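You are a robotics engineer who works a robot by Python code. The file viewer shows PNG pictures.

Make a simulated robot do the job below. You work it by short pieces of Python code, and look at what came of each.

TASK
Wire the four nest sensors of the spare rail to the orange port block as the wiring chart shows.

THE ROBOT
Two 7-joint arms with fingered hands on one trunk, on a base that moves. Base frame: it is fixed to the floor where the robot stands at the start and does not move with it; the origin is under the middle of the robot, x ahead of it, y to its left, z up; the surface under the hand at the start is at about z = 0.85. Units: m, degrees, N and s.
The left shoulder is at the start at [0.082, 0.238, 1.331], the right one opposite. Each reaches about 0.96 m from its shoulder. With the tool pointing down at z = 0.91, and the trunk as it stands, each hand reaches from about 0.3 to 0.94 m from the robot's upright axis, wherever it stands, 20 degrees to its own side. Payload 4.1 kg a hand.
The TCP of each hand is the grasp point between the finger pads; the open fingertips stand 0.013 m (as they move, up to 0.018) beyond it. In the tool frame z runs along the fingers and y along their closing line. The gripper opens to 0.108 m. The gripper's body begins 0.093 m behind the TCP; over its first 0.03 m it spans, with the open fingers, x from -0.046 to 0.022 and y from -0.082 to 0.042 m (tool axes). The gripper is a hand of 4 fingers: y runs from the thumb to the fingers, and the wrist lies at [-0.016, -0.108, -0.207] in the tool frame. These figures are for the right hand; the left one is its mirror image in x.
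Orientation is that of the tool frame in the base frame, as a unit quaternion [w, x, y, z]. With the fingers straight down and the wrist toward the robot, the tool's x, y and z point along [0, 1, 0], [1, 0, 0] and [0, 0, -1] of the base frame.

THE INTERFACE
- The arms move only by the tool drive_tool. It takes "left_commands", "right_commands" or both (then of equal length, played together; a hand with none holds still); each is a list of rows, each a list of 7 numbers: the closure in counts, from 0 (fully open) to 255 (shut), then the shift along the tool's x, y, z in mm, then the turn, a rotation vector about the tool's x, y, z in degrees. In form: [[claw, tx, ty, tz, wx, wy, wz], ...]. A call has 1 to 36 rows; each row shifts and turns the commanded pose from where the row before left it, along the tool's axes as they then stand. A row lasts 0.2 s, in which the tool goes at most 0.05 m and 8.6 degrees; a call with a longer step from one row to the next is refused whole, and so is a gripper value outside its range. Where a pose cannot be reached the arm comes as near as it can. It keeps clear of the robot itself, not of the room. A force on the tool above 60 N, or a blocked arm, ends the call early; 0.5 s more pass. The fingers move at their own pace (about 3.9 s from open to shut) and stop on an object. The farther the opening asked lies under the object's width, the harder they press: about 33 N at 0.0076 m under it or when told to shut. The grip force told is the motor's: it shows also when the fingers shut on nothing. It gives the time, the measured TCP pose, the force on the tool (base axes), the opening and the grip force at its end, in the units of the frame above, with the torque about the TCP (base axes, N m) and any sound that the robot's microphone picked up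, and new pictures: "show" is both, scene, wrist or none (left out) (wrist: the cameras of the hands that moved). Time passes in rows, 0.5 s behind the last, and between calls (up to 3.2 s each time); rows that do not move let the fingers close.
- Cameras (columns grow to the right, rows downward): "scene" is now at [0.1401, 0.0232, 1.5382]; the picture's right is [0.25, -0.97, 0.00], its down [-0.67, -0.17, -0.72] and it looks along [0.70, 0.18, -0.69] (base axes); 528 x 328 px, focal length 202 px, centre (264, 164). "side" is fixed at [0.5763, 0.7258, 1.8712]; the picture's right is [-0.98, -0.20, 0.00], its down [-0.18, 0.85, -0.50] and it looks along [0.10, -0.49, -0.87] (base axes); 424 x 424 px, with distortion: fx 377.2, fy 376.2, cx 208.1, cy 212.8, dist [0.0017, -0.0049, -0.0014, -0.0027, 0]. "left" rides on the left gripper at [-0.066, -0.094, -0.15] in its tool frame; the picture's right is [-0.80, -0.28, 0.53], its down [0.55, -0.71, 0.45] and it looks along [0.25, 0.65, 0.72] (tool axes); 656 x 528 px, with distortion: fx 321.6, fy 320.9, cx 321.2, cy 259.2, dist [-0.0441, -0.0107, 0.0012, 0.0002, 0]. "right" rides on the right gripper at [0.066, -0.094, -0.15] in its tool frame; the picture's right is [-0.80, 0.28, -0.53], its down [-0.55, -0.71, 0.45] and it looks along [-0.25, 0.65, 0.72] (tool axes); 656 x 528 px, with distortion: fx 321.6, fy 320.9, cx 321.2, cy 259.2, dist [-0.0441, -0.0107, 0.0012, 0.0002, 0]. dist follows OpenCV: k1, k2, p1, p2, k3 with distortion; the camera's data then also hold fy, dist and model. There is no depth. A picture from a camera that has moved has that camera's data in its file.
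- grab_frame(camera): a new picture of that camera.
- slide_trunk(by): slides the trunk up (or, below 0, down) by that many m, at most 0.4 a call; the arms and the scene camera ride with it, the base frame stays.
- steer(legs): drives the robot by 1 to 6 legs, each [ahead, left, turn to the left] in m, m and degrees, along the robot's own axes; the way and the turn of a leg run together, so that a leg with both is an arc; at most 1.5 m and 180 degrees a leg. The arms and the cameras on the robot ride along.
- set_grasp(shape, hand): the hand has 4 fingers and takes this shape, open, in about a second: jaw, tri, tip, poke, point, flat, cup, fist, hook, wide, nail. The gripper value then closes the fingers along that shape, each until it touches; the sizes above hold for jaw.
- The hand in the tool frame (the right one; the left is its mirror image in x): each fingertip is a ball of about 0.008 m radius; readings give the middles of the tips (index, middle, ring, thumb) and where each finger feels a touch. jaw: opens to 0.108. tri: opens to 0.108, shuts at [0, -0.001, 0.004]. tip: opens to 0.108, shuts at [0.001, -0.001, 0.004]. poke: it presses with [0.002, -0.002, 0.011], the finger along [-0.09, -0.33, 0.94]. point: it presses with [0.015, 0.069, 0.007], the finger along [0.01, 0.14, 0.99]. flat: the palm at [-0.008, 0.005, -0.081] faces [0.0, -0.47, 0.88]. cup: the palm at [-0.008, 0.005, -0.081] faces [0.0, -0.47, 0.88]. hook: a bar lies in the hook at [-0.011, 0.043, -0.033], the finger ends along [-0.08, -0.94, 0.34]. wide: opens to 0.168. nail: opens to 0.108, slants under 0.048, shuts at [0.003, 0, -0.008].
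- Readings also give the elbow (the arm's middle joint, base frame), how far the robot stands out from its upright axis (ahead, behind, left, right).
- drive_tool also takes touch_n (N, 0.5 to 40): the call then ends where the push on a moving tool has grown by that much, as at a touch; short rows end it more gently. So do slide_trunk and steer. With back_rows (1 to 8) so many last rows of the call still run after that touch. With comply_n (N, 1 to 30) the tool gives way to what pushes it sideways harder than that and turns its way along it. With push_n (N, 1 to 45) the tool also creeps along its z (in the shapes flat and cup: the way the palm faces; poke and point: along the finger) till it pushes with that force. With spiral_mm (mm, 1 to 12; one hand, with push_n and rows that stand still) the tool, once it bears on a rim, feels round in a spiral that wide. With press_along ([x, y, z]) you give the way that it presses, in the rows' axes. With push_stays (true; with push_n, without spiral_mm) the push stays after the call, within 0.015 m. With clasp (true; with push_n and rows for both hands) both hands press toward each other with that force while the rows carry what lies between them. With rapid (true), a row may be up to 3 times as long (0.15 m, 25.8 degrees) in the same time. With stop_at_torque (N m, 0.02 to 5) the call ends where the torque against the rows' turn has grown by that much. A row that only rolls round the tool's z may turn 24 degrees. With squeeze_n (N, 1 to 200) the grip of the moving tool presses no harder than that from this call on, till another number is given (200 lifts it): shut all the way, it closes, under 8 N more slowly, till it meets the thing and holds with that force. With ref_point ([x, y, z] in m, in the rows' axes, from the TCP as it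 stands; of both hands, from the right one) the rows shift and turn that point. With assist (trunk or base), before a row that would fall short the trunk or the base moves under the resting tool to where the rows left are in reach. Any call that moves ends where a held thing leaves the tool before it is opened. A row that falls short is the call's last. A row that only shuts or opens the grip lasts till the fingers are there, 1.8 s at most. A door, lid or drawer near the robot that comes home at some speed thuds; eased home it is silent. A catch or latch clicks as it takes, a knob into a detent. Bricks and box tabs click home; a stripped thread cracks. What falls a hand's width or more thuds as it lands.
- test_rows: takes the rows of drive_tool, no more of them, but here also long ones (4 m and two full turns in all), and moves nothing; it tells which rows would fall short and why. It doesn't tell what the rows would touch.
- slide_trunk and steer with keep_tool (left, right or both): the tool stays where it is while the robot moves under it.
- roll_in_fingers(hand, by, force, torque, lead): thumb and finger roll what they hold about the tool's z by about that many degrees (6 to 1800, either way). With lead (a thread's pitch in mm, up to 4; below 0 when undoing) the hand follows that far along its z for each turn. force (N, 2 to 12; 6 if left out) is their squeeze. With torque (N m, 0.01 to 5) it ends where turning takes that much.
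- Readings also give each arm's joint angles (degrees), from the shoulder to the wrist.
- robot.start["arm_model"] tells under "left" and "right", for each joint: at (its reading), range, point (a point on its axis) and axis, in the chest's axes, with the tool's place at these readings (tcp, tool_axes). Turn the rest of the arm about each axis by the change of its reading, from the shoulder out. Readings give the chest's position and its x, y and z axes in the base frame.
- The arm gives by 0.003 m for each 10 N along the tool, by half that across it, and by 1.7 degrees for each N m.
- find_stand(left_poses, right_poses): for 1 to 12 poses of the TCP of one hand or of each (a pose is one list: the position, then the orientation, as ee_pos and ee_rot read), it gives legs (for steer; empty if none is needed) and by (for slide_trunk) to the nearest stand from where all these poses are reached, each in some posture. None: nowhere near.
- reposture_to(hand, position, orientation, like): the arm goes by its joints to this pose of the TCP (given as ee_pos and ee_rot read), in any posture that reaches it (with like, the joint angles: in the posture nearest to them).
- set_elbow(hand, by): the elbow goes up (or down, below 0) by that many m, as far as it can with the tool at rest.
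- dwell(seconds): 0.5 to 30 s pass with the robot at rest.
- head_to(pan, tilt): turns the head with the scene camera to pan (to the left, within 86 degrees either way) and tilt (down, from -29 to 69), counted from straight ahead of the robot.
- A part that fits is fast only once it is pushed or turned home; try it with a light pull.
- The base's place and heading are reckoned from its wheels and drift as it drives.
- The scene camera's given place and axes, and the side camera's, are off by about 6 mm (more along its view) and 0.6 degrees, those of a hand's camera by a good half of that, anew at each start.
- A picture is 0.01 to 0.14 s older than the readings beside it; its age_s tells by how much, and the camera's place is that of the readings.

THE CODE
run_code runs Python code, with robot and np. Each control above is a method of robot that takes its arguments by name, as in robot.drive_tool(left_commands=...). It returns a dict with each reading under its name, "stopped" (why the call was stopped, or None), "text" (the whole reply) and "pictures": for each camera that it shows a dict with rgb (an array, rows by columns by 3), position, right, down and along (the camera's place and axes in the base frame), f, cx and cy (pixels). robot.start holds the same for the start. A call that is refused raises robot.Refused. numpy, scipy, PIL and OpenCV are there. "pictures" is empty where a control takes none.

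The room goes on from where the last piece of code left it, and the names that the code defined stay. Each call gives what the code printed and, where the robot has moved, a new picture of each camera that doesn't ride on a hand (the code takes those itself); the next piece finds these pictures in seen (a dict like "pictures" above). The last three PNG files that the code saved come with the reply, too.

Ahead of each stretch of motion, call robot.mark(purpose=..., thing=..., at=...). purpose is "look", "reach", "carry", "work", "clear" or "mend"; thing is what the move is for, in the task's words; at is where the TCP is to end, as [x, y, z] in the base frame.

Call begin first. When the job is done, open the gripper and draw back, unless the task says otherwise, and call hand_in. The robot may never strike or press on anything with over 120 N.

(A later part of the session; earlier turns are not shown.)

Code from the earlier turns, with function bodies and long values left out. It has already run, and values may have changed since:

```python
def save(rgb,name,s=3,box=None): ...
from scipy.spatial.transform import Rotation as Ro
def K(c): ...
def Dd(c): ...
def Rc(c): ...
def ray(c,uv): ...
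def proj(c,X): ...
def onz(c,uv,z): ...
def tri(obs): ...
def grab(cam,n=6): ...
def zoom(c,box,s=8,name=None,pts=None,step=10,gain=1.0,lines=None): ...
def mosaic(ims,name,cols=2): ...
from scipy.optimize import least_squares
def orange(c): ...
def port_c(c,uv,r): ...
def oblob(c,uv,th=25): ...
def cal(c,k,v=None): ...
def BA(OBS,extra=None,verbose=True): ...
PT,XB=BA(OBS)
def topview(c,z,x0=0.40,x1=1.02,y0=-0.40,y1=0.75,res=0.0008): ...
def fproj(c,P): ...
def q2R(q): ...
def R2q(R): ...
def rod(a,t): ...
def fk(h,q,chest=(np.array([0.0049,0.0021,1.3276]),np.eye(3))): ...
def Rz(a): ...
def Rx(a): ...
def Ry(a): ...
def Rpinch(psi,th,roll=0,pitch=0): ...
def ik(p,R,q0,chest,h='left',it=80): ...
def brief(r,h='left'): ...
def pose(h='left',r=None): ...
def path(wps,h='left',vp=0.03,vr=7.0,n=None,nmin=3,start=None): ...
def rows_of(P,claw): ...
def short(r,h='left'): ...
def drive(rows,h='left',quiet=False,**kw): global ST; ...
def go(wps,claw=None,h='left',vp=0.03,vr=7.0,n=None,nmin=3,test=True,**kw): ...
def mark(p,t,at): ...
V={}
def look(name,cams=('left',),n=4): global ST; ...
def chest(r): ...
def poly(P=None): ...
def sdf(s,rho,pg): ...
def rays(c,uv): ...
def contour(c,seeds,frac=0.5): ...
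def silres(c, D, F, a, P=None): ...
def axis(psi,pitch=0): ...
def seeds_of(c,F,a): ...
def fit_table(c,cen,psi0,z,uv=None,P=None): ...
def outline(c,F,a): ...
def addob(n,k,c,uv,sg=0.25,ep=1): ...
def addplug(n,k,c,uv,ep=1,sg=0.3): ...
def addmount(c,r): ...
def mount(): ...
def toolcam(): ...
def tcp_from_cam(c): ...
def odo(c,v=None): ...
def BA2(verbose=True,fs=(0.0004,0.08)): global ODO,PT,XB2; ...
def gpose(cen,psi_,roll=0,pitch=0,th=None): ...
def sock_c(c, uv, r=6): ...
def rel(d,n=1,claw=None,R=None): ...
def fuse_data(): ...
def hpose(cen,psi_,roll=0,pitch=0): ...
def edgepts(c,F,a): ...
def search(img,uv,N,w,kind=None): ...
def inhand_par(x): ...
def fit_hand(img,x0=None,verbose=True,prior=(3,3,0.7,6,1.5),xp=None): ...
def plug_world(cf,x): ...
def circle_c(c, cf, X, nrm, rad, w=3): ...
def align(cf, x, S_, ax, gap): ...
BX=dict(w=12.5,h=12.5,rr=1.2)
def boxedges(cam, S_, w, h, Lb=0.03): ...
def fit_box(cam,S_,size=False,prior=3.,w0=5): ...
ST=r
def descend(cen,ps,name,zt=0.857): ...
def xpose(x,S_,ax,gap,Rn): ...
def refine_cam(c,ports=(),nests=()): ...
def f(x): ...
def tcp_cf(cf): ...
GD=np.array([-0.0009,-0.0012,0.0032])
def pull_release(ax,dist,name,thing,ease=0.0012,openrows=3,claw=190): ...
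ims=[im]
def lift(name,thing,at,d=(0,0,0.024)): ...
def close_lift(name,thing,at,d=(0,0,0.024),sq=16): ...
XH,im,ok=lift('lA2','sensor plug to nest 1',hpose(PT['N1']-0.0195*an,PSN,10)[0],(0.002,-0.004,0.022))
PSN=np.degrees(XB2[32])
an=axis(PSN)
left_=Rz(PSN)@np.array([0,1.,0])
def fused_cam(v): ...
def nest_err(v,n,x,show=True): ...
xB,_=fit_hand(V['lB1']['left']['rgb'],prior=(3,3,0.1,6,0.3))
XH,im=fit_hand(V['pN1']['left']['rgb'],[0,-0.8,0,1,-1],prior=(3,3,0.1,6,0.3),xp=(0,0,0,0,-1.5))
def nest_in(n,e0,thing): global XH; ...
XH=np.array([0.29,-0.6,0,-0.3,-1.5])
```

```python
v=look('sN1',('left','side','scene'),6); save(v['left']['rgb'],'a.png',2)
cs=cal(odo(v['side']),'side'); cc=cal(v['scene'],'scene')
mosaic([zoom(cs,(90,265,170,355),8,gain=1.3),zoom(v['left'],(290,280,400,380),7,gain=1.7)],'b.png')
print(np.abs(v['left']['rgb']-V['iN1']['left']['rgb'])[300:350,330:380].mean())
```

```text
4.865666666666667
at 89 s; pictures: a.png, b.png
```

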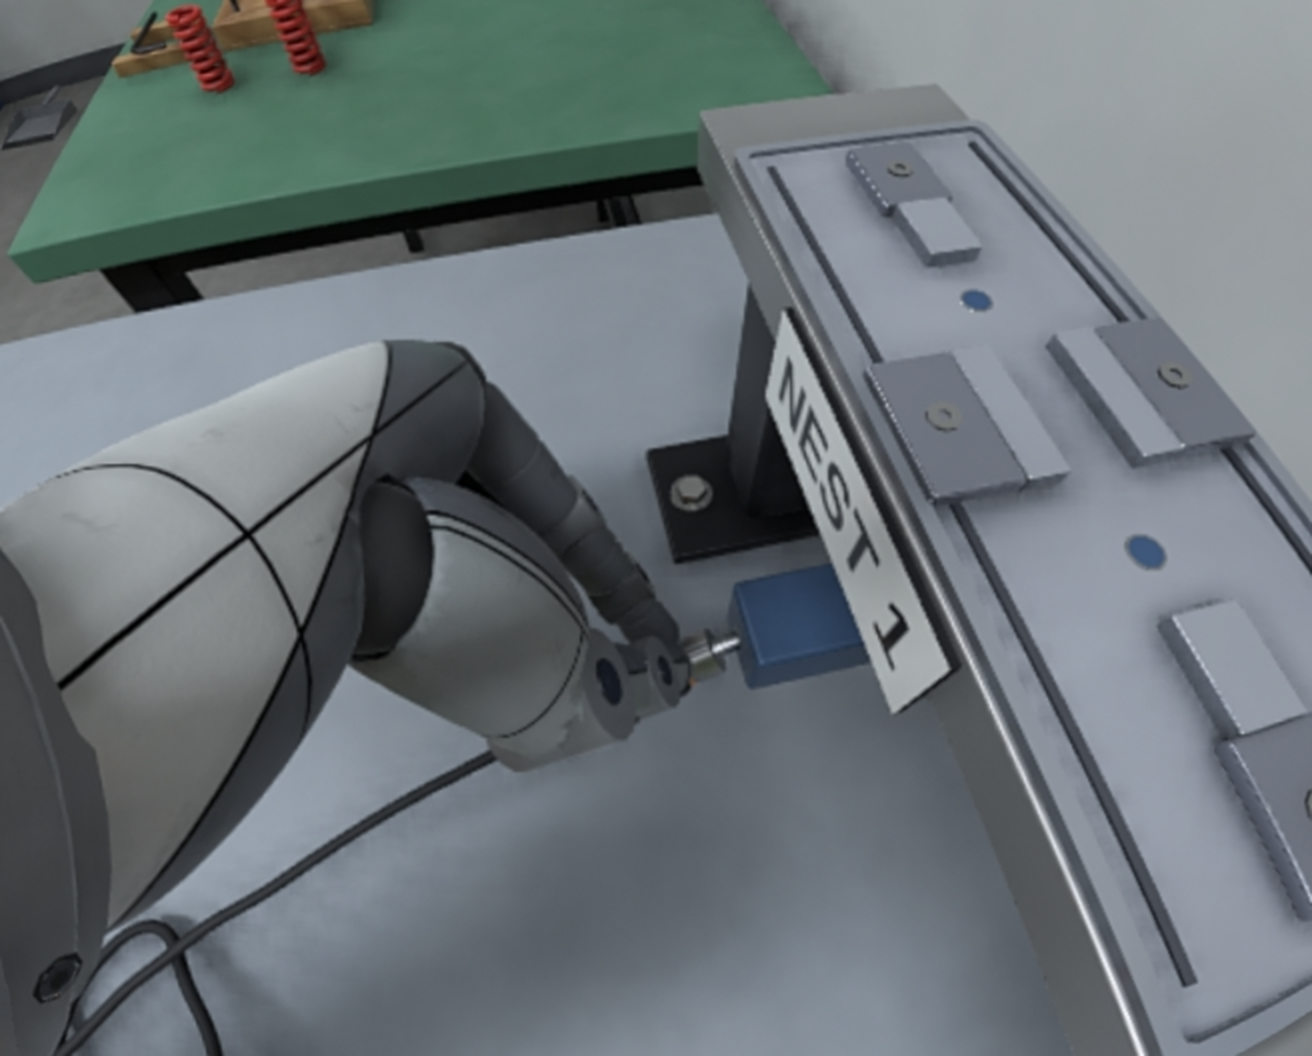

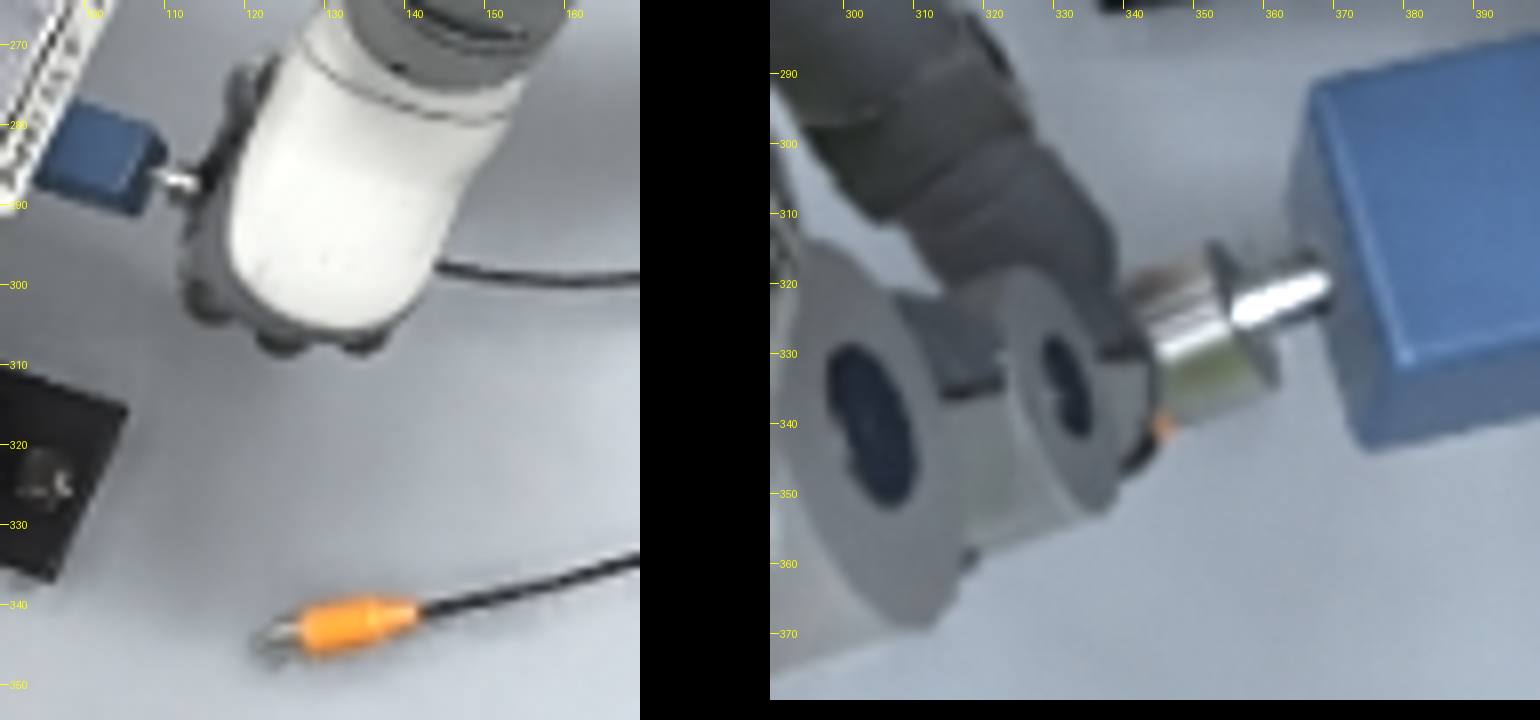

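```python
mark('mend','sensor plug in nest 1',pose()[0]+[-0.002,0,-0.012])
r=drive(rel([0,0,0],3,190))
v=look('oN1',('left','side'),6); cs=cal(odo(v['side']),'side')
cf=fused_cam(v); S2=fit_box(cf,PT['N1'],prior=1.0)[0]; print(S2-PT['N1'])
mosaic([zoom(cs,(95,270,145,310),14,gain=1.3),zoom(v['left'],(285,280,395,380),8,gain=1.7,pts=fproj(cf,S2))],'b.png')
```

```text
t 90.2 stop None p [0.8688 0.4751 0.9251] F [-0.5, 0.7, -1.1] T [-0.01, 0.02, 0.02] w 0.0279 g 0.0
   tips [0.0001, 0.0201, 0.0035] [0.0005, -0.0221, 0.0025] q [22.6, 20.7, 20.1, 81.7, -10.1, -80.3, 89.7] elb [0.46 0.28 1.01] base [0.1658, -0.0644, -5.7] 1.3279
   > left_mean force: [0.1, 0.02, 0.08]
   > right_mean force: [0.24, -0.09, 0.17]
   > left joints allow a turn about the tool's z of: [100.0, -110.0]
[ 0.0004 -0.0016  0.001 ]
at 90 s; pictures: scene, side, b.png
```

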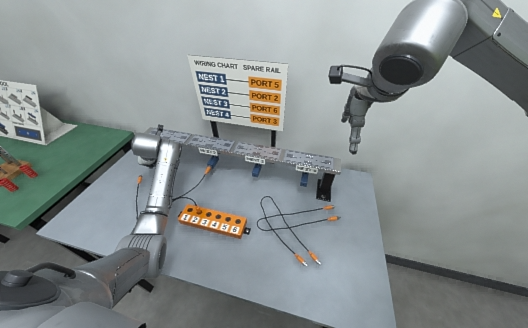

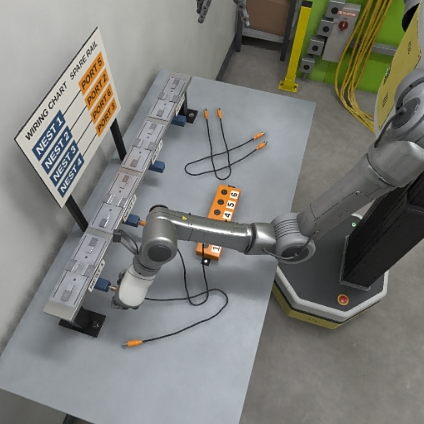

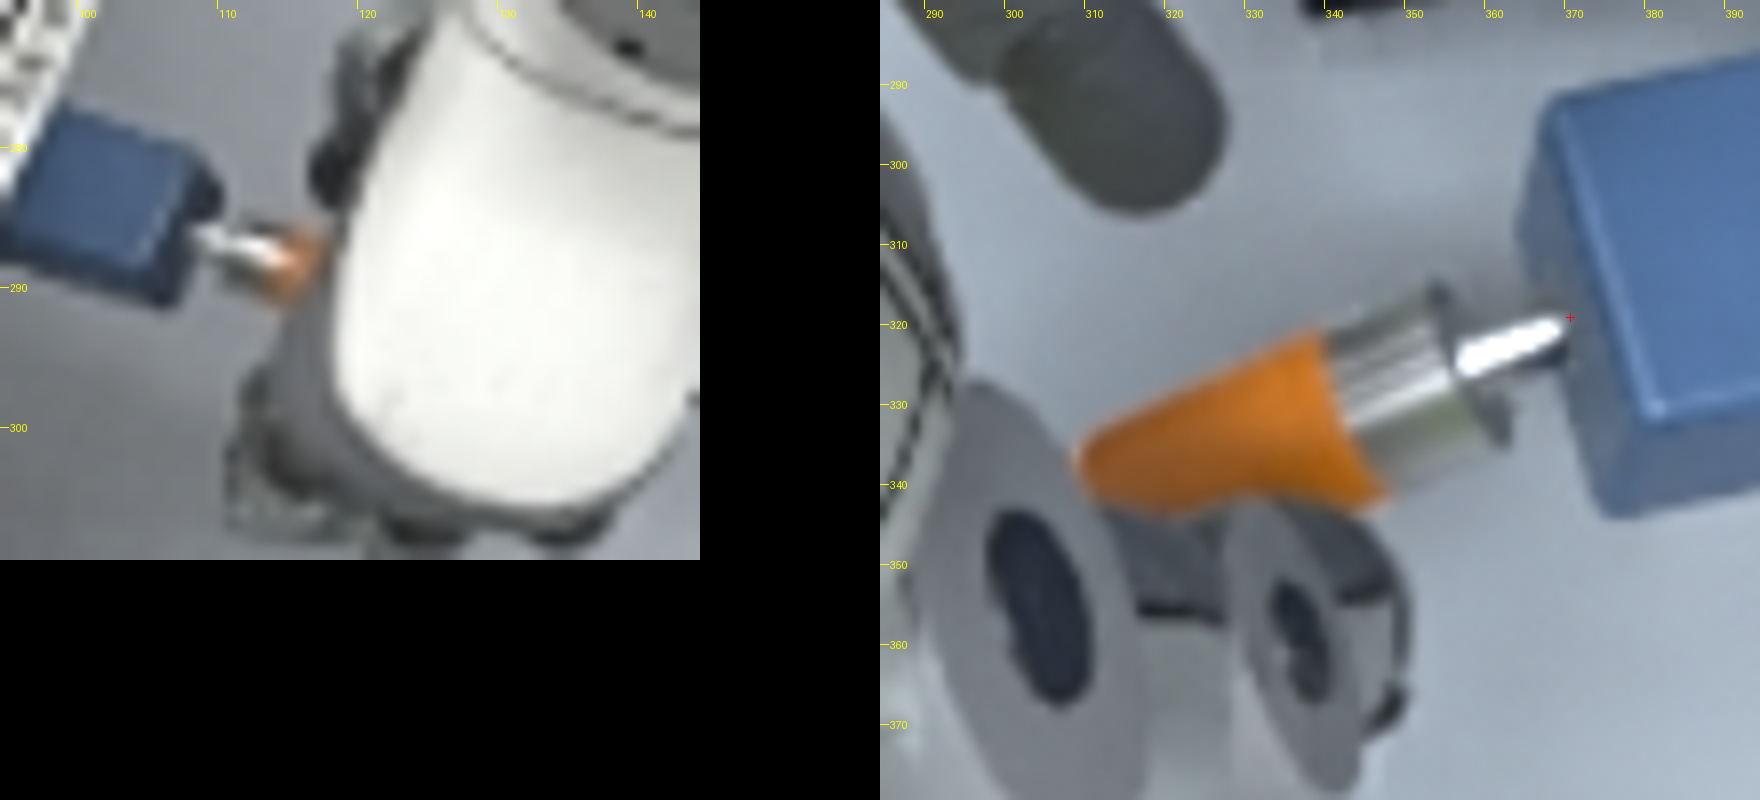

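```python
def fit_in_socket(cf,S_,R0,x0s,verbose=True):
    # plug whose pin passes through S_; R0's x axis is the socket's axis
    img=np.asarray(cf['rgb'],float); best=None
    def par(x):
        a=R0@axis(x[0],x[1]); return S_+R0@np.array([0,x[3],x[4]])/1000-a*x[2]/1000,a
    for x in x0s:
        x=np.array(x,float)
        for w in (4,3,2,1.5,1.5):
            uv,N,kd=edgepts(cf,*par(x)); q,ws=search(img,uv,N,w,kd); ws=ws*np.array([1,.0,.7,1.5,.5,0])[kd]
            cu=contour(cf,seeds_of(cf,*par(x))); D=rays(cf,cu); r0=silres(cf,D,*par(x)); D=D[np.abs(r0)<0.6*w][::3]
            f=lambda x:np.r_[((edgepts(cf,*par(x))[0]-q)*N).sum(1)*ws/0.4,silres(cf,D,*par(x))/0.3,x[3:]/0.5]
            s=least_squares(f,x,loss='cauchy'); x=s.x
        sc=np.exp(-s.fun**2).sum()
        if verbose: print(np.round(x,1),round(sc,1))
        if best is None or sc>best[0]: best=(sc,x)
    return best[1],*par(best[1])
x,Fw,aw=fit_in_socket(cf,S2,Rz(PSN),[[15,-15,17,.1,.1],[20,-25,17,.1,.1],[12,-8,17,.1,.1]])
mosaic([zoom(cs,(95,270,145,310),14,gain=1.3,lines=outline(cs,Fw-(S2-PT['N1']),aw)),zoom(v['left'],(285,280,395,380),8,gain=1.7,lines=outline(cf,Fw,aw))],'b.png')
p,R=tcp_cf(cf); bc=Fw-0.011*aw; print(Rz(PSN).T@(bc-S2),R.T@(bc-p),R.T@aw)
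```

```text
[ 9.4 -9.9 18.2 -0.3 -0. ] 54.5
[ 14.4 -26.8  17.4  -0.1  -0. ] 39.7
[ 9.5 -9.9 18.2 -0.3 -0. ] 54.9
[-0.0284 -0.0051 -0.0051] [ 0.0056 -0.0069  0.0097] [-0.9491  0.0336  0.313 ]
at 90 s; pictures: b.png
```

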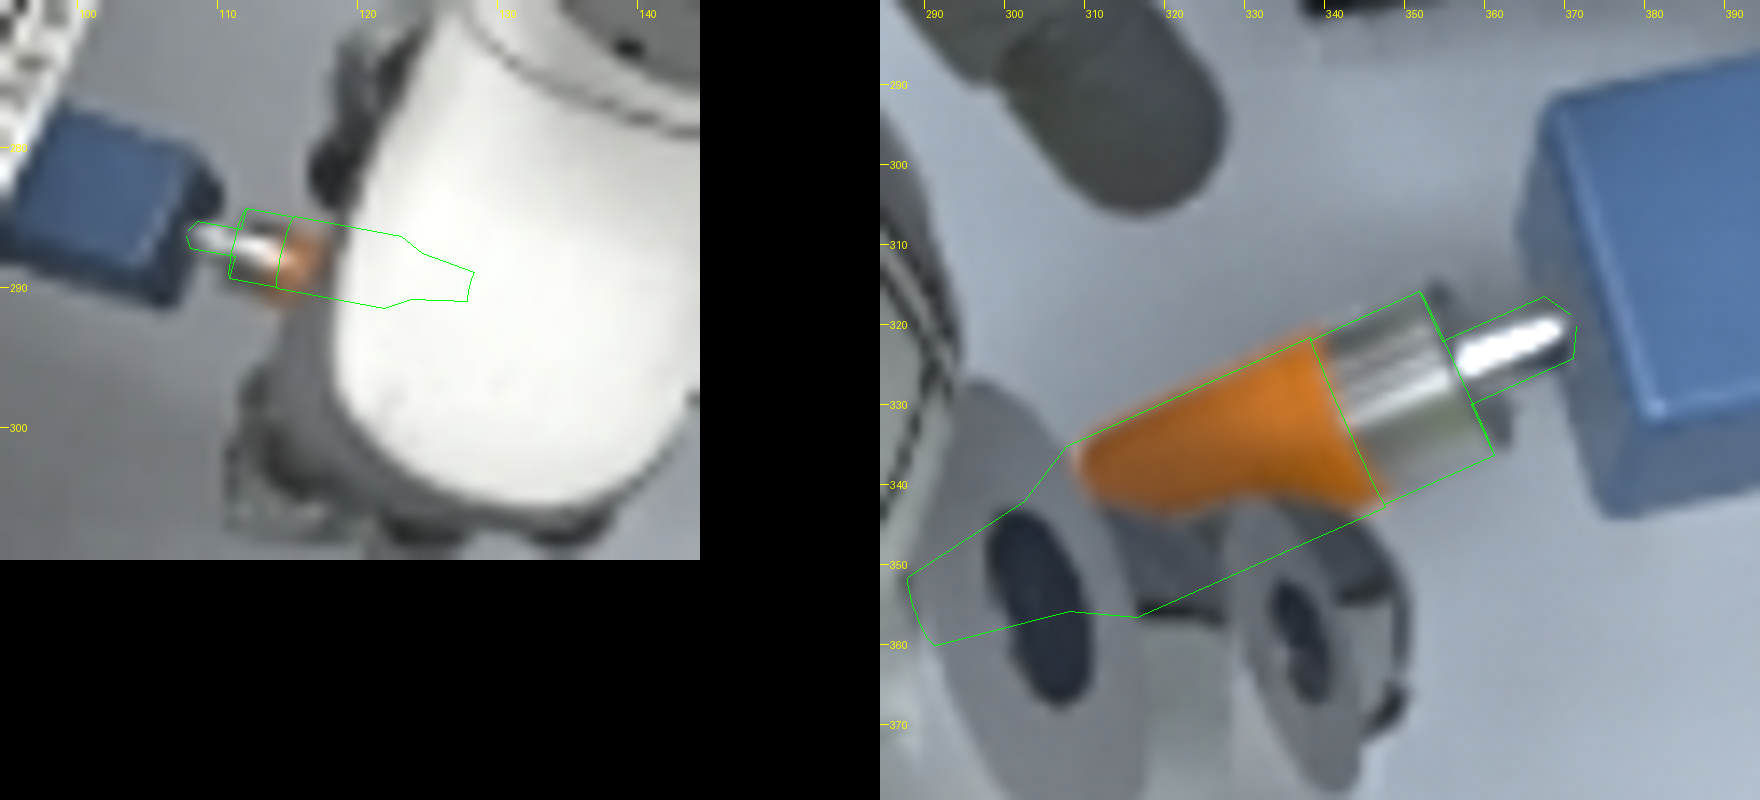

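```python
x,Fw,aw=fit_in_socket(cf,S2,Rz(PSN),[[5,-22,18,.1,.1],[3,-27,18,.1,.1],[7,-17,18,.1,.1]])
ims=[]
for xx in [x,[5.3,-21,18.2,-.3,0]]:
    a_=Rz(PSN)@axis(xx[0],xx[1]); F_=S2+Rz(PSN)@np.array([0,xx[3],xx[4]])/1000-a_*xx[2]/1000
    ims+=[zoom(cs,(98,274,133,300),20,gain=1.3,lines=outline(cs,F_-(S2-PT['N1']),a_)),zoom(v['left'],(300,300,385,355),10,gain=1.7,lines=outline(cf,F_,a_))]
mosaic(ims,'b.png')
```

```text
[ 9.4 -9.9 18.2 -0.4 -0.1] 54.6
[  4.6 -24.4  17.4  -0.2  -0.1] 53.5
[ 9.5 -9.9 18.2 -0.3 -0. ] 54.6
at 90 s; pictures: b.png
```

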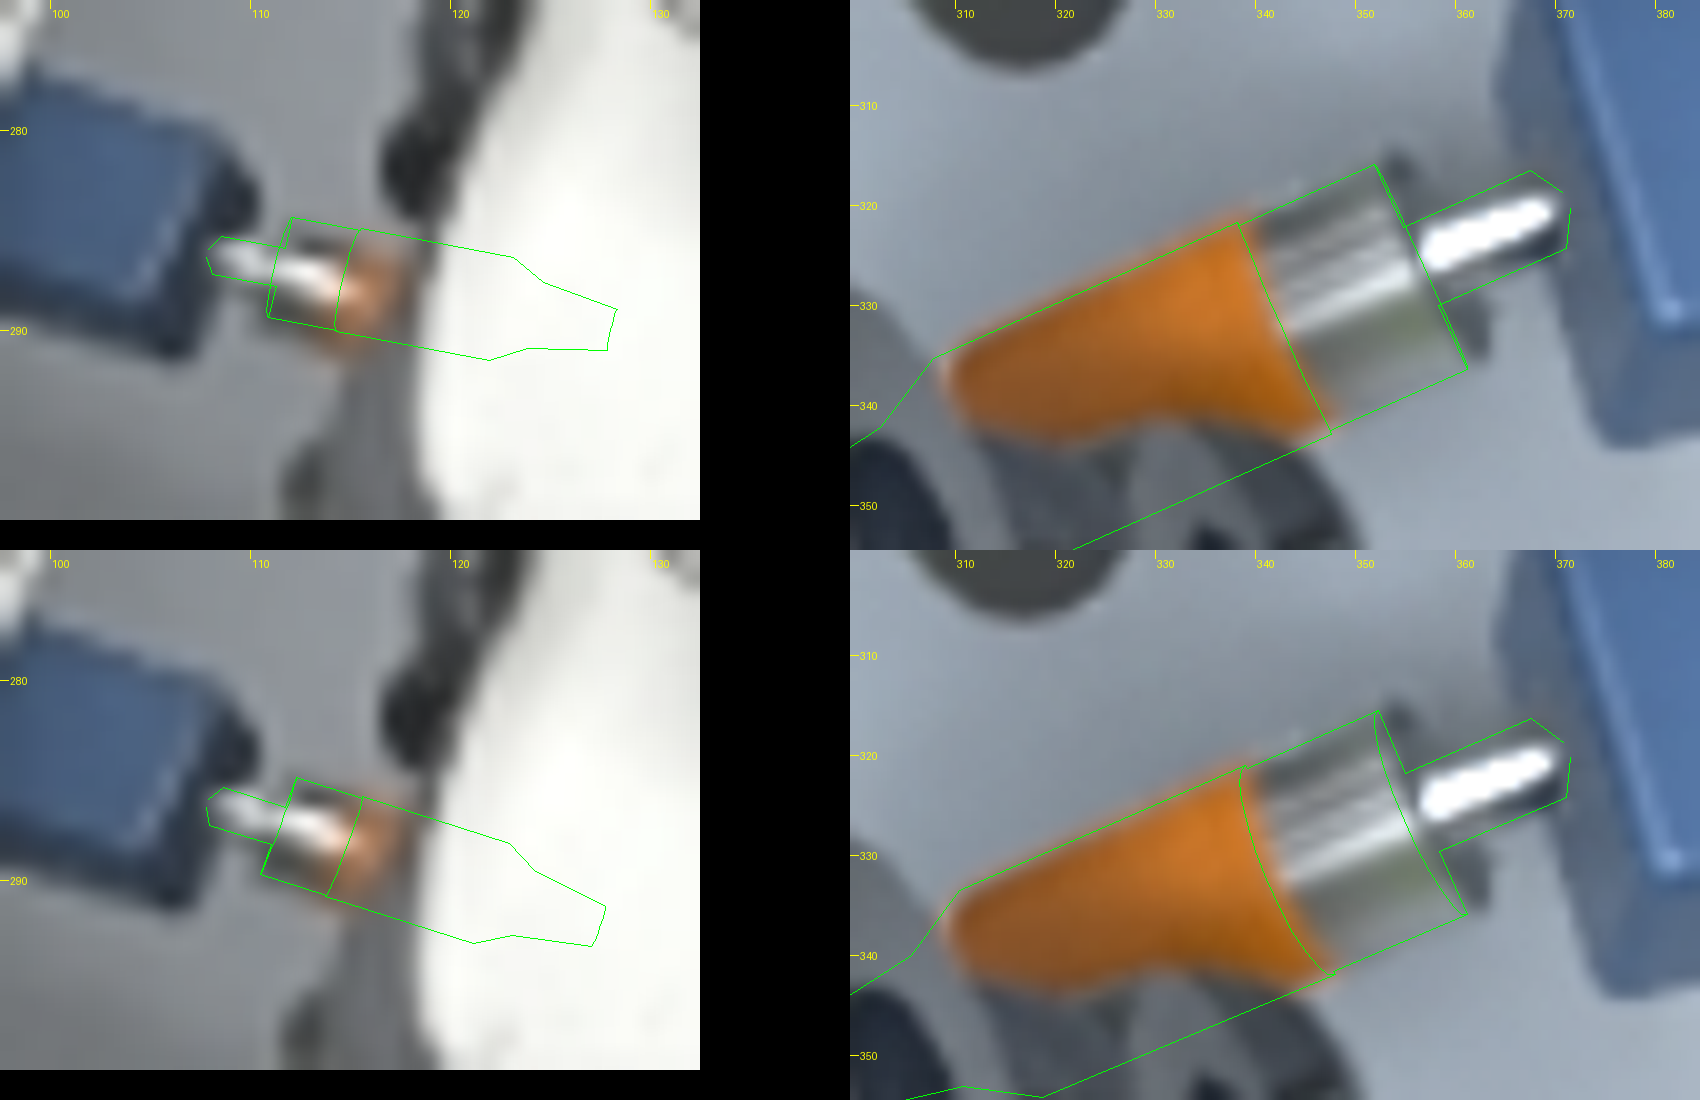

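```python
xx=[4.6,-24,17.4,-.2,-.1]; aw=Rz(PSN)@axis(xx[0],xx[1]); Fw=S2+Rz(PSN)@np.array([0,xx[3],xx[4]])/1000-aw*xx[2]/1000
p,R=tcp_cf(cf); bc=Fw-0.011*aw
def rotbetween(a,b):
    w=np.cross(a,b); s=np.linalg.norm(w); return w/max(s,1e-12)*np.arctan2(s,a@b)
tilt=rotbetween(an,aw); R2=Ro.from_rotvec(0.7*tilt).as_matrix()@R; p2=bc-R2@GD; print(p2-p)
r=drive(rows_of(path([(p2,R2)],n=5,start=(p,R)),190))
v=look('rN1',('left','side'),4); cf=fused_cam(v); S3=fit_box(cf,PT['N1'],prior=1.5)[0]; p,R=tcp_cf(cf); print(S3-S2,R.T@(bc+S3-S2-p),GD)
cs=cal(odo(v['side']),'side')
mosaic([zoom(cs,(98,270,143,305),16,gain=1.3,lines=outline(cs,Fw-(S2-PT['N1']),aw)),zoom(v['left'],(280,275,400,375),8,gain=1.7,pts=fproj(cal(toolcam(),'left'),[GD]),lines=outline(cf,Fw+S3-S2,aw))],'b.png')
```

```text
[-0.0004 -0.0049 -0.0149]
t 91.6 stop None p [0.8676 0.4703 0.9105] F [0.2, 0.6, -0.2] T [0.0, -0.02, -0.02] w 0.0279 g 0.0
   tips [0.0001, 0.0201, 0.0035] [0.0005, -0.0221, 0.0025] q [16.1, 14.6, 23.7, 85.9, -12.2, -62.2, 97.7] elb [0.41 0.25 0.98] base [0.1659, -0.0644, -5.7] 1.328
   > left joints allow a turn about the tool's z of: [360.0, -140.0]
[0.0005 0.0007 0.    ] [-0.0013 -0.0012  0.0038] [-0.0009 -0.0012  0.0032]
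at 92 s; pictures: scene, side, b.png
```

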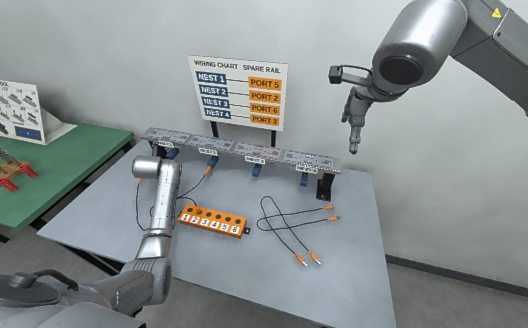

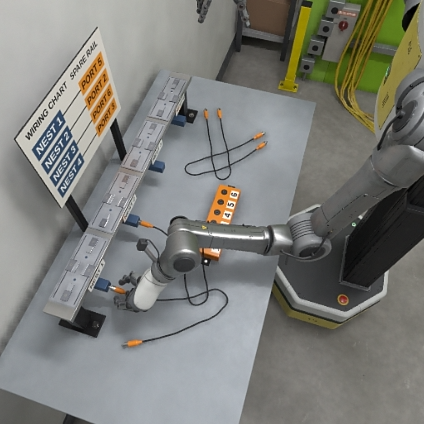

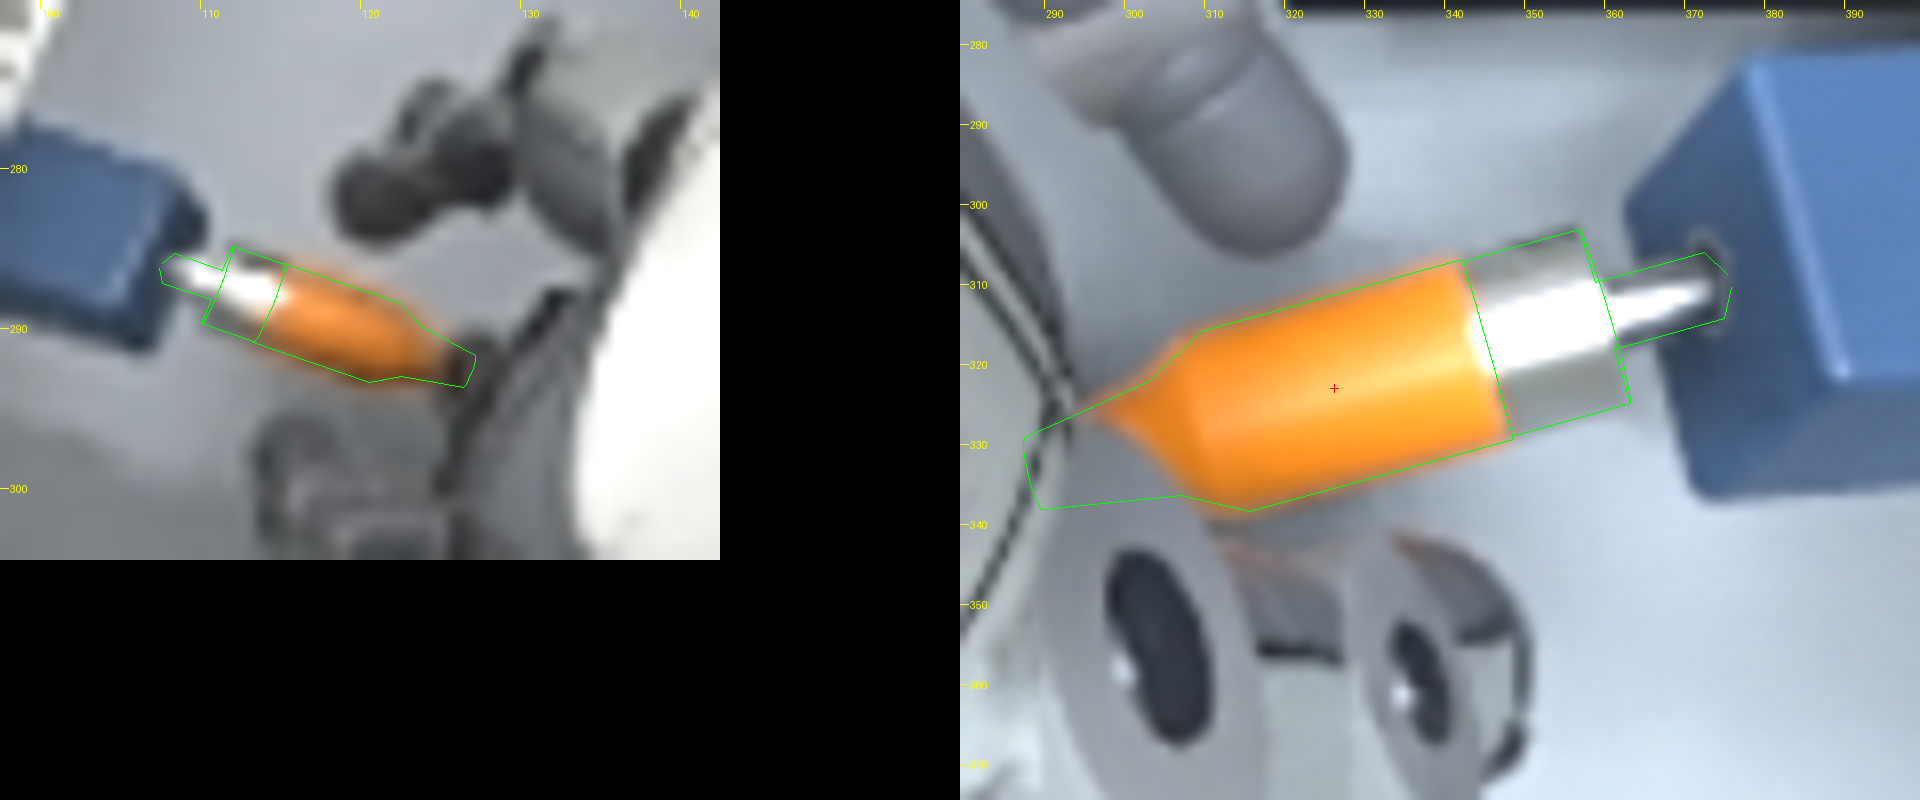

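```python
r=drive([[255,0,0,0,0,0,0]]*2,squeeze_n=26)
assert r['left_grip_force']>15 and r['left_width']>0.006
dR=Ro.from_rotvec(-tilt)
P=[(S3+Ro.from_rotvec(-tilt*s).apply(p-S3)+0.0012*s*an,Ro.from_rotvec(-tilt*s).as_matrix()@R) for s in [0,0.1,0.28,0.5,0.72,0.9,1]]
r=drive(rows_of(P,255)+rel([0,0,0],2))
v=look('uN1',('left','side'),4); cf=fused_cam(v); S4=fit_box(cf,PT['N1'],prior=1.5)[0]; cs=cal(odo(v['side']),'side')
mosaic([zoom(cs,(98,270,143,305),16,gain=1.3,lines=outline(cs,PT['N1']-0.0165*an,an)),zoom(v['left'],(280,275,400,375),8,gain=1.7,lines=outline(cf,S4-0.0165*an,an))],'b.png')
```

```text
t 93.5 stop None p [0.8675 0.47   0.9103] F [-0.5, -0.1, -0.6] T [0.01, -0.03, -0.01] w 0.0082 g 26.3
   tips [-0.0007, 0.0095, 0.004] [-0.0003, -0.0137, 0.0026] q [16.1, 14.5, 23.7, 85.9, -12.3, -62.3, 97.7] elb [0.41 0.25 0.98] base [0.1659, -0.0644, -5.7] 1.3279
   > left_mean force: [-0.19, -0.03, -0.07]
   > left_touch: [[-0.0017, 0.0058, 0.0036], -, -, [-0.0001, -0.0083, 0.0038]]
   > right_mean force: [-0.13, 0.09, 0.11]
   > left joints allow a turn about the tool's z of: [360.0, -140.0]
t 95.6 stop None p [0.8679 0.4722 0.9225] F [-2.3, -0.1, -0.2] T [-0.01, 0.0, 0.01] w 0.0081 g 25.9
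   tips [-0.0007, 0.0095, 0.004] [-0.0004, -0.014, 0.0022] q [25.4, 22.5, 18.1, 77.8, -10.0, -85.4, 86.8] elb [0.47 0.29 1.03] base [0.1659, -0.0644, -5.7] 1.3297
   > left_mean force: [-3.07, -0.77, -0.29]
   > left_touch: [[-0.0012, 0.0054, 0.0042], -, -, [-0.0002, -0.0078, 0.0046]]
   > right_mean force: [0.09, -0.07, -0.12]
   > left joints allow a turn about the tool's z of: [100.0, -80.0]
at 96 s; pictures: scene, side, b.png
```

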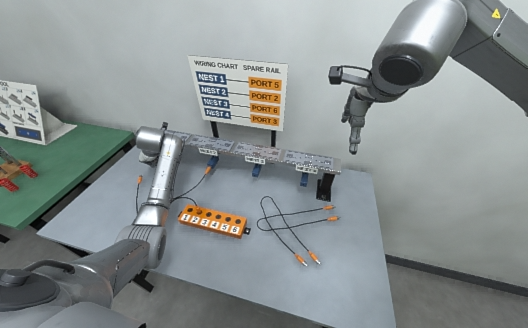

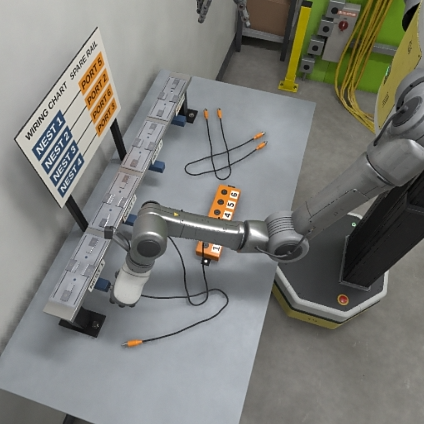

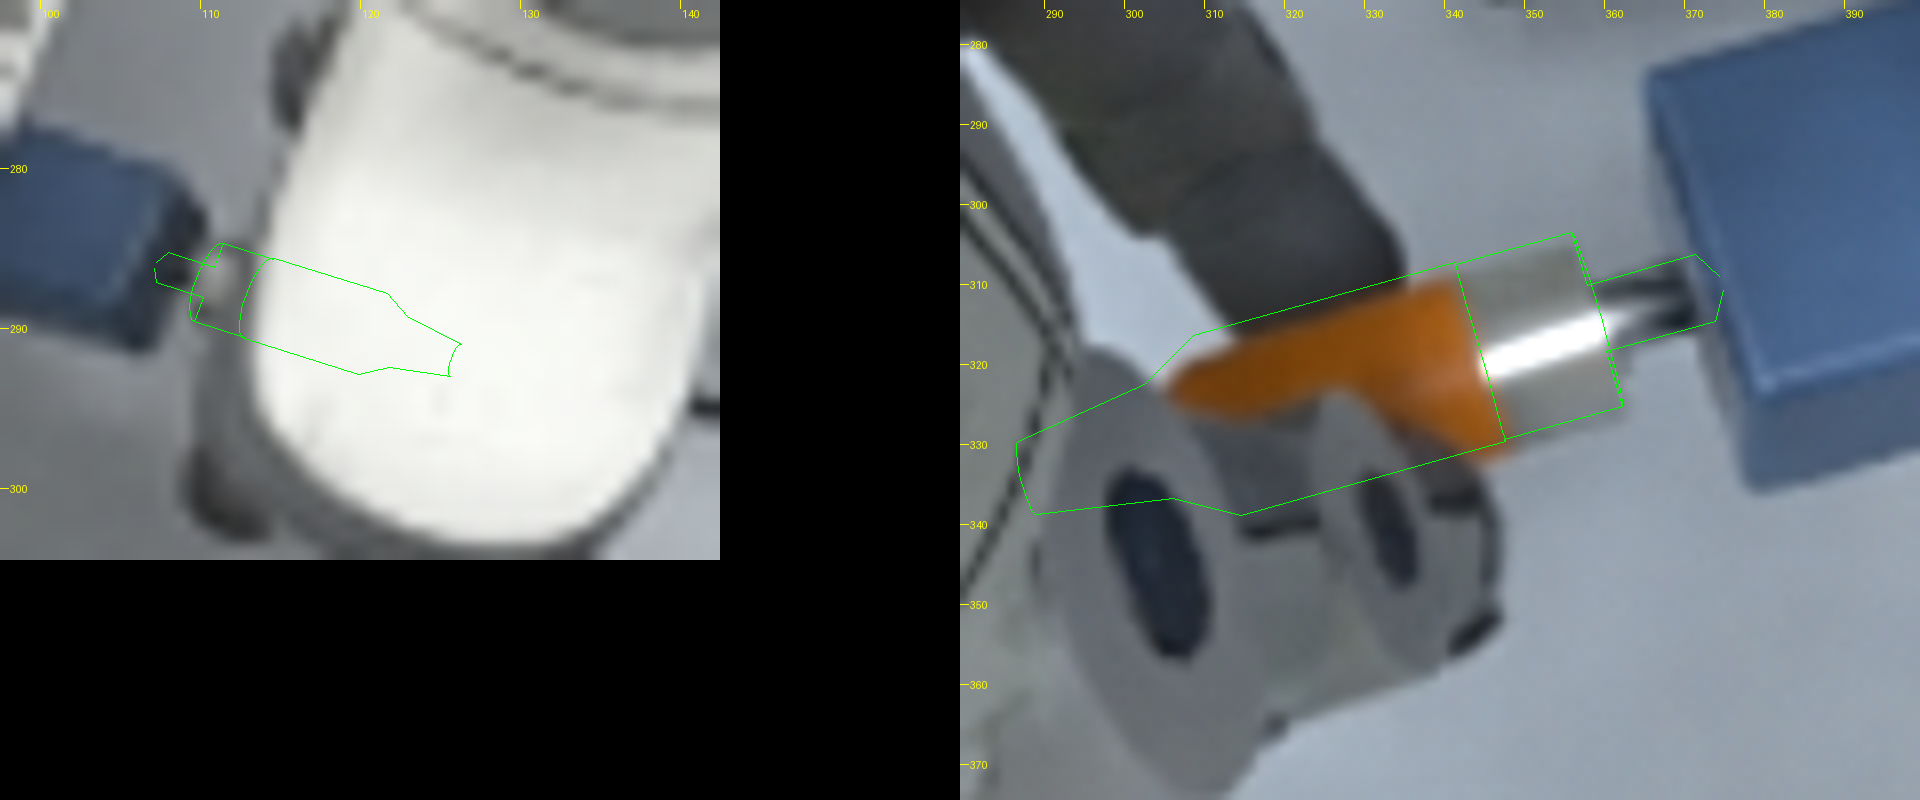

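```python
mark('work','sensor plug into nest 1',pose()[0]+0.008*an)
r=drive(rel(0.0007*left_+0.0012*an,1)+rel(0.0135*an,10),touch_n=22)
v=look('mN1'); zoom(v['left'],(300,275,410,360),8,'b.png',gain=1.6)
if 'snap' in r['text']:
    f=-np.array(r['left_force'])@an
    ok=pull_release(an,(f+3)/2000,'wN1','sensor plug in nest 1')
    cs=cal(odo(V['wN1o']['side']),'side'); topview(cs,0.854).save('c.png'); print(fit_table(cs,PT['A1'],20,0.857,(133,343))[:4])
```

```text
t 98.3 stop None p [0.8759 0.4735 0.9229] F [-15.9, -0.8, 0.6] T [-0.03, 0.05, -0.11] w 0.0081 g 26.1
   tips [-0.0007, 0.0095, 0.004] [-0.0001, -0.0141, 0.0024] q [27.0, 22.9, 17.7, 74.9, -10.1, -84.7, 87.1] elb [0.48 0.29 1.04] base [0.1658, -0.0644, -5.7] 1.3283
   > left_touch: [[-0.0008, 0.0054, 0.0041], -, -, [-0.0004, -0.0091, 0.0044]]
   > left joints allow a turn about the tool's z of: [100.0, -70.0]
   > heard: snap
t 99.8 stop None p [0.8746 0.4734 0.9244] F [2.9, 0.1, 2.5] T [-0.02, -0.02, -0.01] w 0.0081 g 26.5
   tips [-0.0007, 0.0095, 0.004] [-0.0006, -0.0142, 0.0013] q [26.1, 22.6, 18.1, 76.6, -10.1, -84.8, 86.9] elb [0.48 0.28 1.03] base [0.166, -0.0644, -5.7] 1.3293
   > left_mean force: [2.02, 0.52, 0.89]
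   > left_touch: [[-0.0013, 0.005, 0.0049], -, -, [0.0004, -0.008, 0.0037]]
   > right_mean force: [0.11, -0.29, -0.26]
   > left joints allow a turn about the tool's z of: [100.0, -80.0]
pull 2.8755682210712843 1.9580680362948049
t 101.1 stop None p [0.8749 0.4722 0.9231] F [-0.4, -0.4, 1.3] T [0.0, 0.0, -0.02] w 0.0301 g 0.1
   tips [0.0001, 0.021, 0.0043] [0.0009, -0.0237, 0.0039] q [26.2, 22.6, 18.0, 76.5, -10.2, -84.8, 87.0] elb [0.48 0.28 1.03] base [0.1658, -0.0644, -5.7] 1.3293
   > left_mean force: [0.83, -0.12, 0.36]
   > right_mean force: [-0.3, -0.38, 0.04]
   > left joints allow a turn about the tool's z of: [100.0, -80.0]
(array([0.8082, 0.5867, 0.857 ]), np.float64(21.337554407656498), np.float64(0.43534414752382167), np.float64(0.4534274317459533))
at 101 s; pictures: scene, side, b.png, a.png, c.png
```

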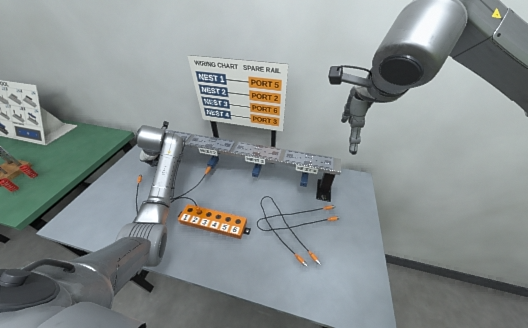

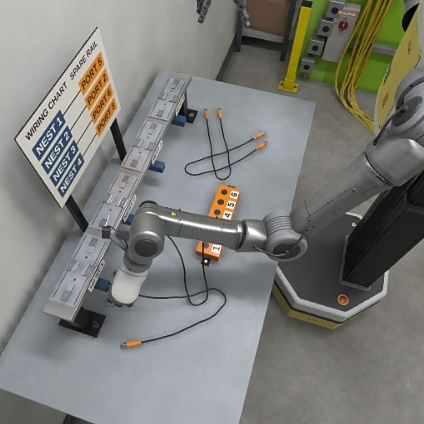

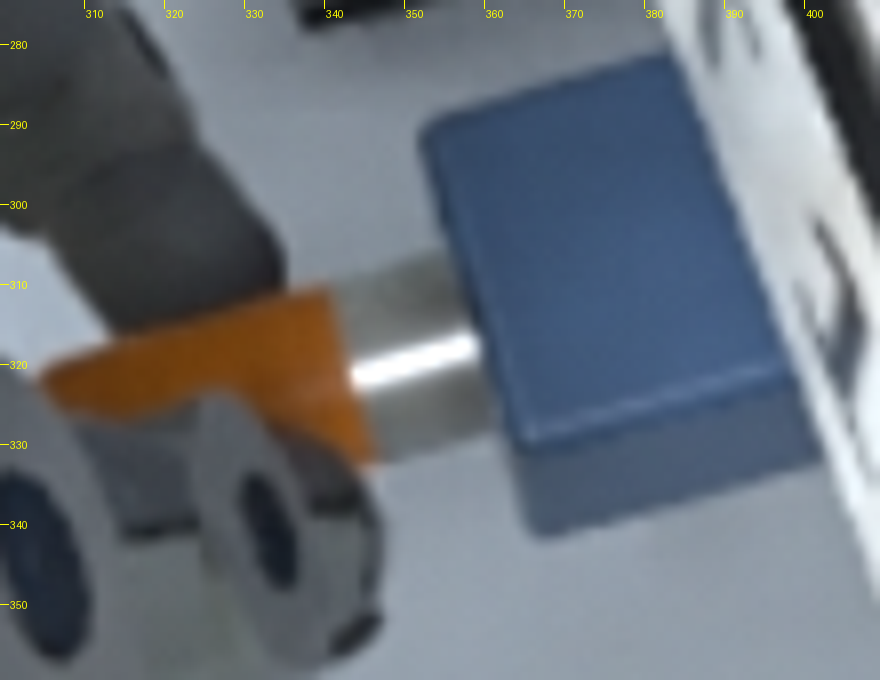

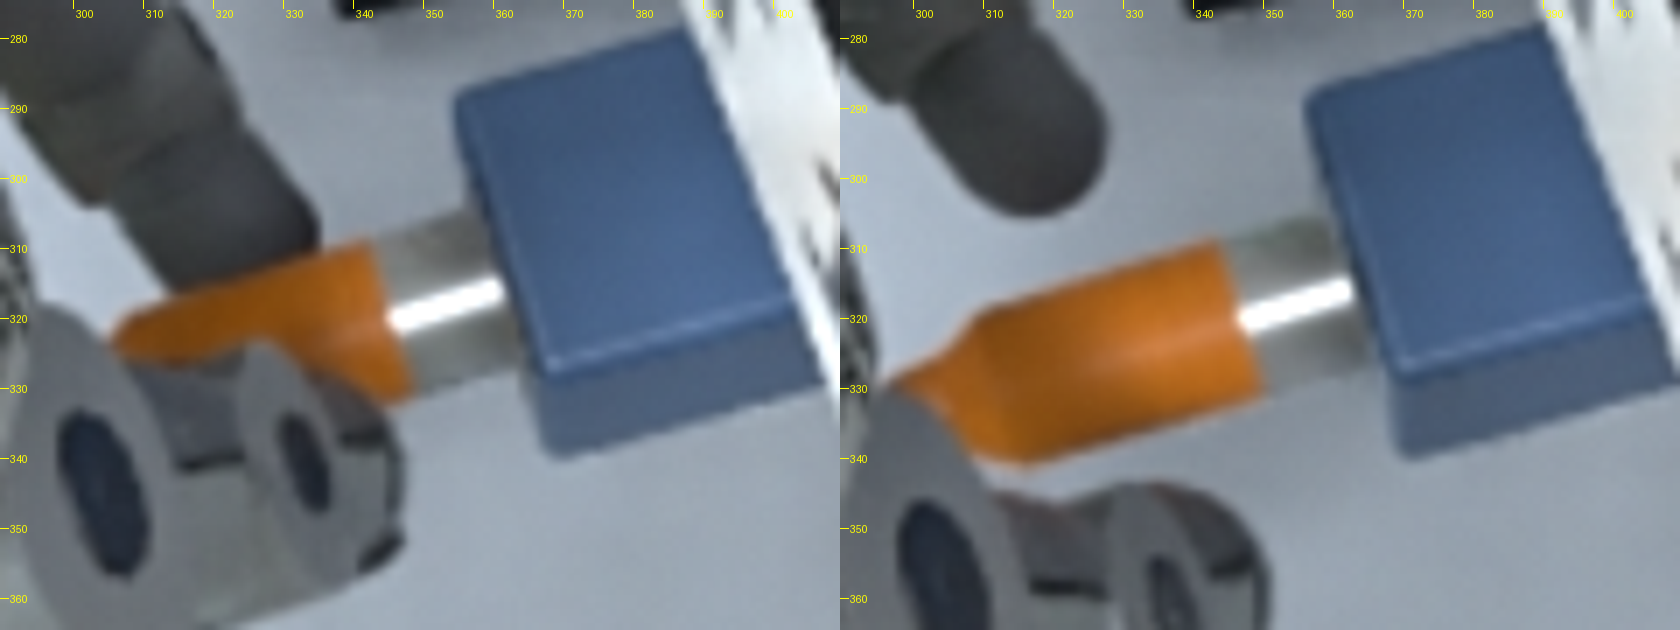

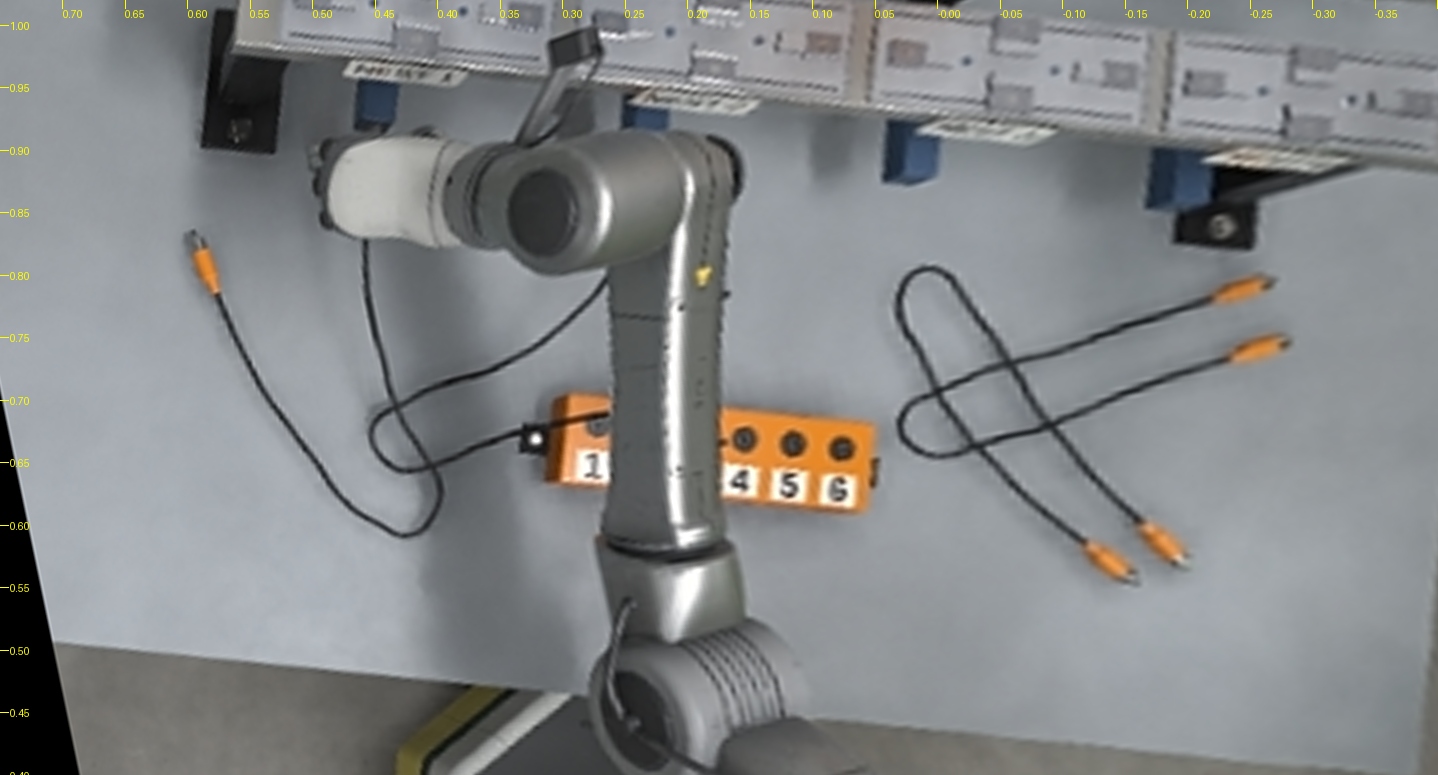

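```python
cen=np.array([0.8082,0.5867,0.857]); ps=21.3
def hover(cen,ps,h=0.045): return hpose(np.array(cen)+[0,0,h]+Rz(ps)@np.array([0,-0.33*h,0]),ps)
p,R=pose()
wp=[(p+0.04*np.array([-0.45,0.04,0.89]),R),hpose([0.825,0.535,0.955],10,4),hover(cen,ps)]
mark('reach','port plug of the cable from nest 1',hpose(cen,ps)[0])
t=go(wp,test='only',vp=0.022)
if 'every row' in t['text']:
    r=go(wp,test=False,vp=0.022)
    v=look('hA1',('left',)); c=v['left']; addmount(c,ST); save(c['rgb'],'b.png',1.5)
    ft=fit_table(fused_cam(v),cen,ps,0.857); print(ft[:4])
    if np.linalg.norm(ft[0]-cen)<0.005:
        x,im=descend(ft[0],(ft[1]*2+ps)/3,'tA1'); ims=[im]
        def close_press(sq=20,target=6.5):
            f=ST['left_force'][2] if ST.get('left_touch') else -1.5
            d=np.clip((target-f)/2800,0,0.003)
            r=drive(rel([0,0,-d],1,255)+[[255,0,0,0,0,0,0]]*4,squeeze_n=sq)
            return r
        if abs(x[0])<2.5 and abs(x[1])<2.5:
            r=close_press(); v=look('cA1'); x,im=fit_hand(v['left']['rgb'],prior=(3,3,0.1,6,0.3)); ims.append(im)
        mosaic(ims,'a.png')
```

```text
test: every row is in reach
left fingertips at the last pose, as now bent (base frame): [[0.801, 0.595, 0.905], [0.778, 0.556, 0.953], [0.762, 0.545, 0.95], [0.819, 0.554, 0.906]] 11
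t 103.9 stop None p [0.8107 0.5743 0.9082] F [-0.2, -0.9, 0.6] T [0.02, -0.01, 0.04] w 0.0307 g 0.1
   tips [0.0001, 0.021, 0.0043] [0.0, -0.0218, 0.0033] q [21.4, 22.1, 22.2, 72.1, -28.7, -80.8, 110.6] elb [0.45 0.3  1.02] base [0.1659, -0.0644, -5.7] 1.3288
   > left joints allow a turn about the tool's z of: [360.0, -100.0]
(array([0.8184, 0.5959, 0.857 ]), np.float64(30.61165830083175), np.float64(-0.7880854149594338), np.float64(0.8628784811677219))
at 104 s; pictures: scene, side, b.png
```

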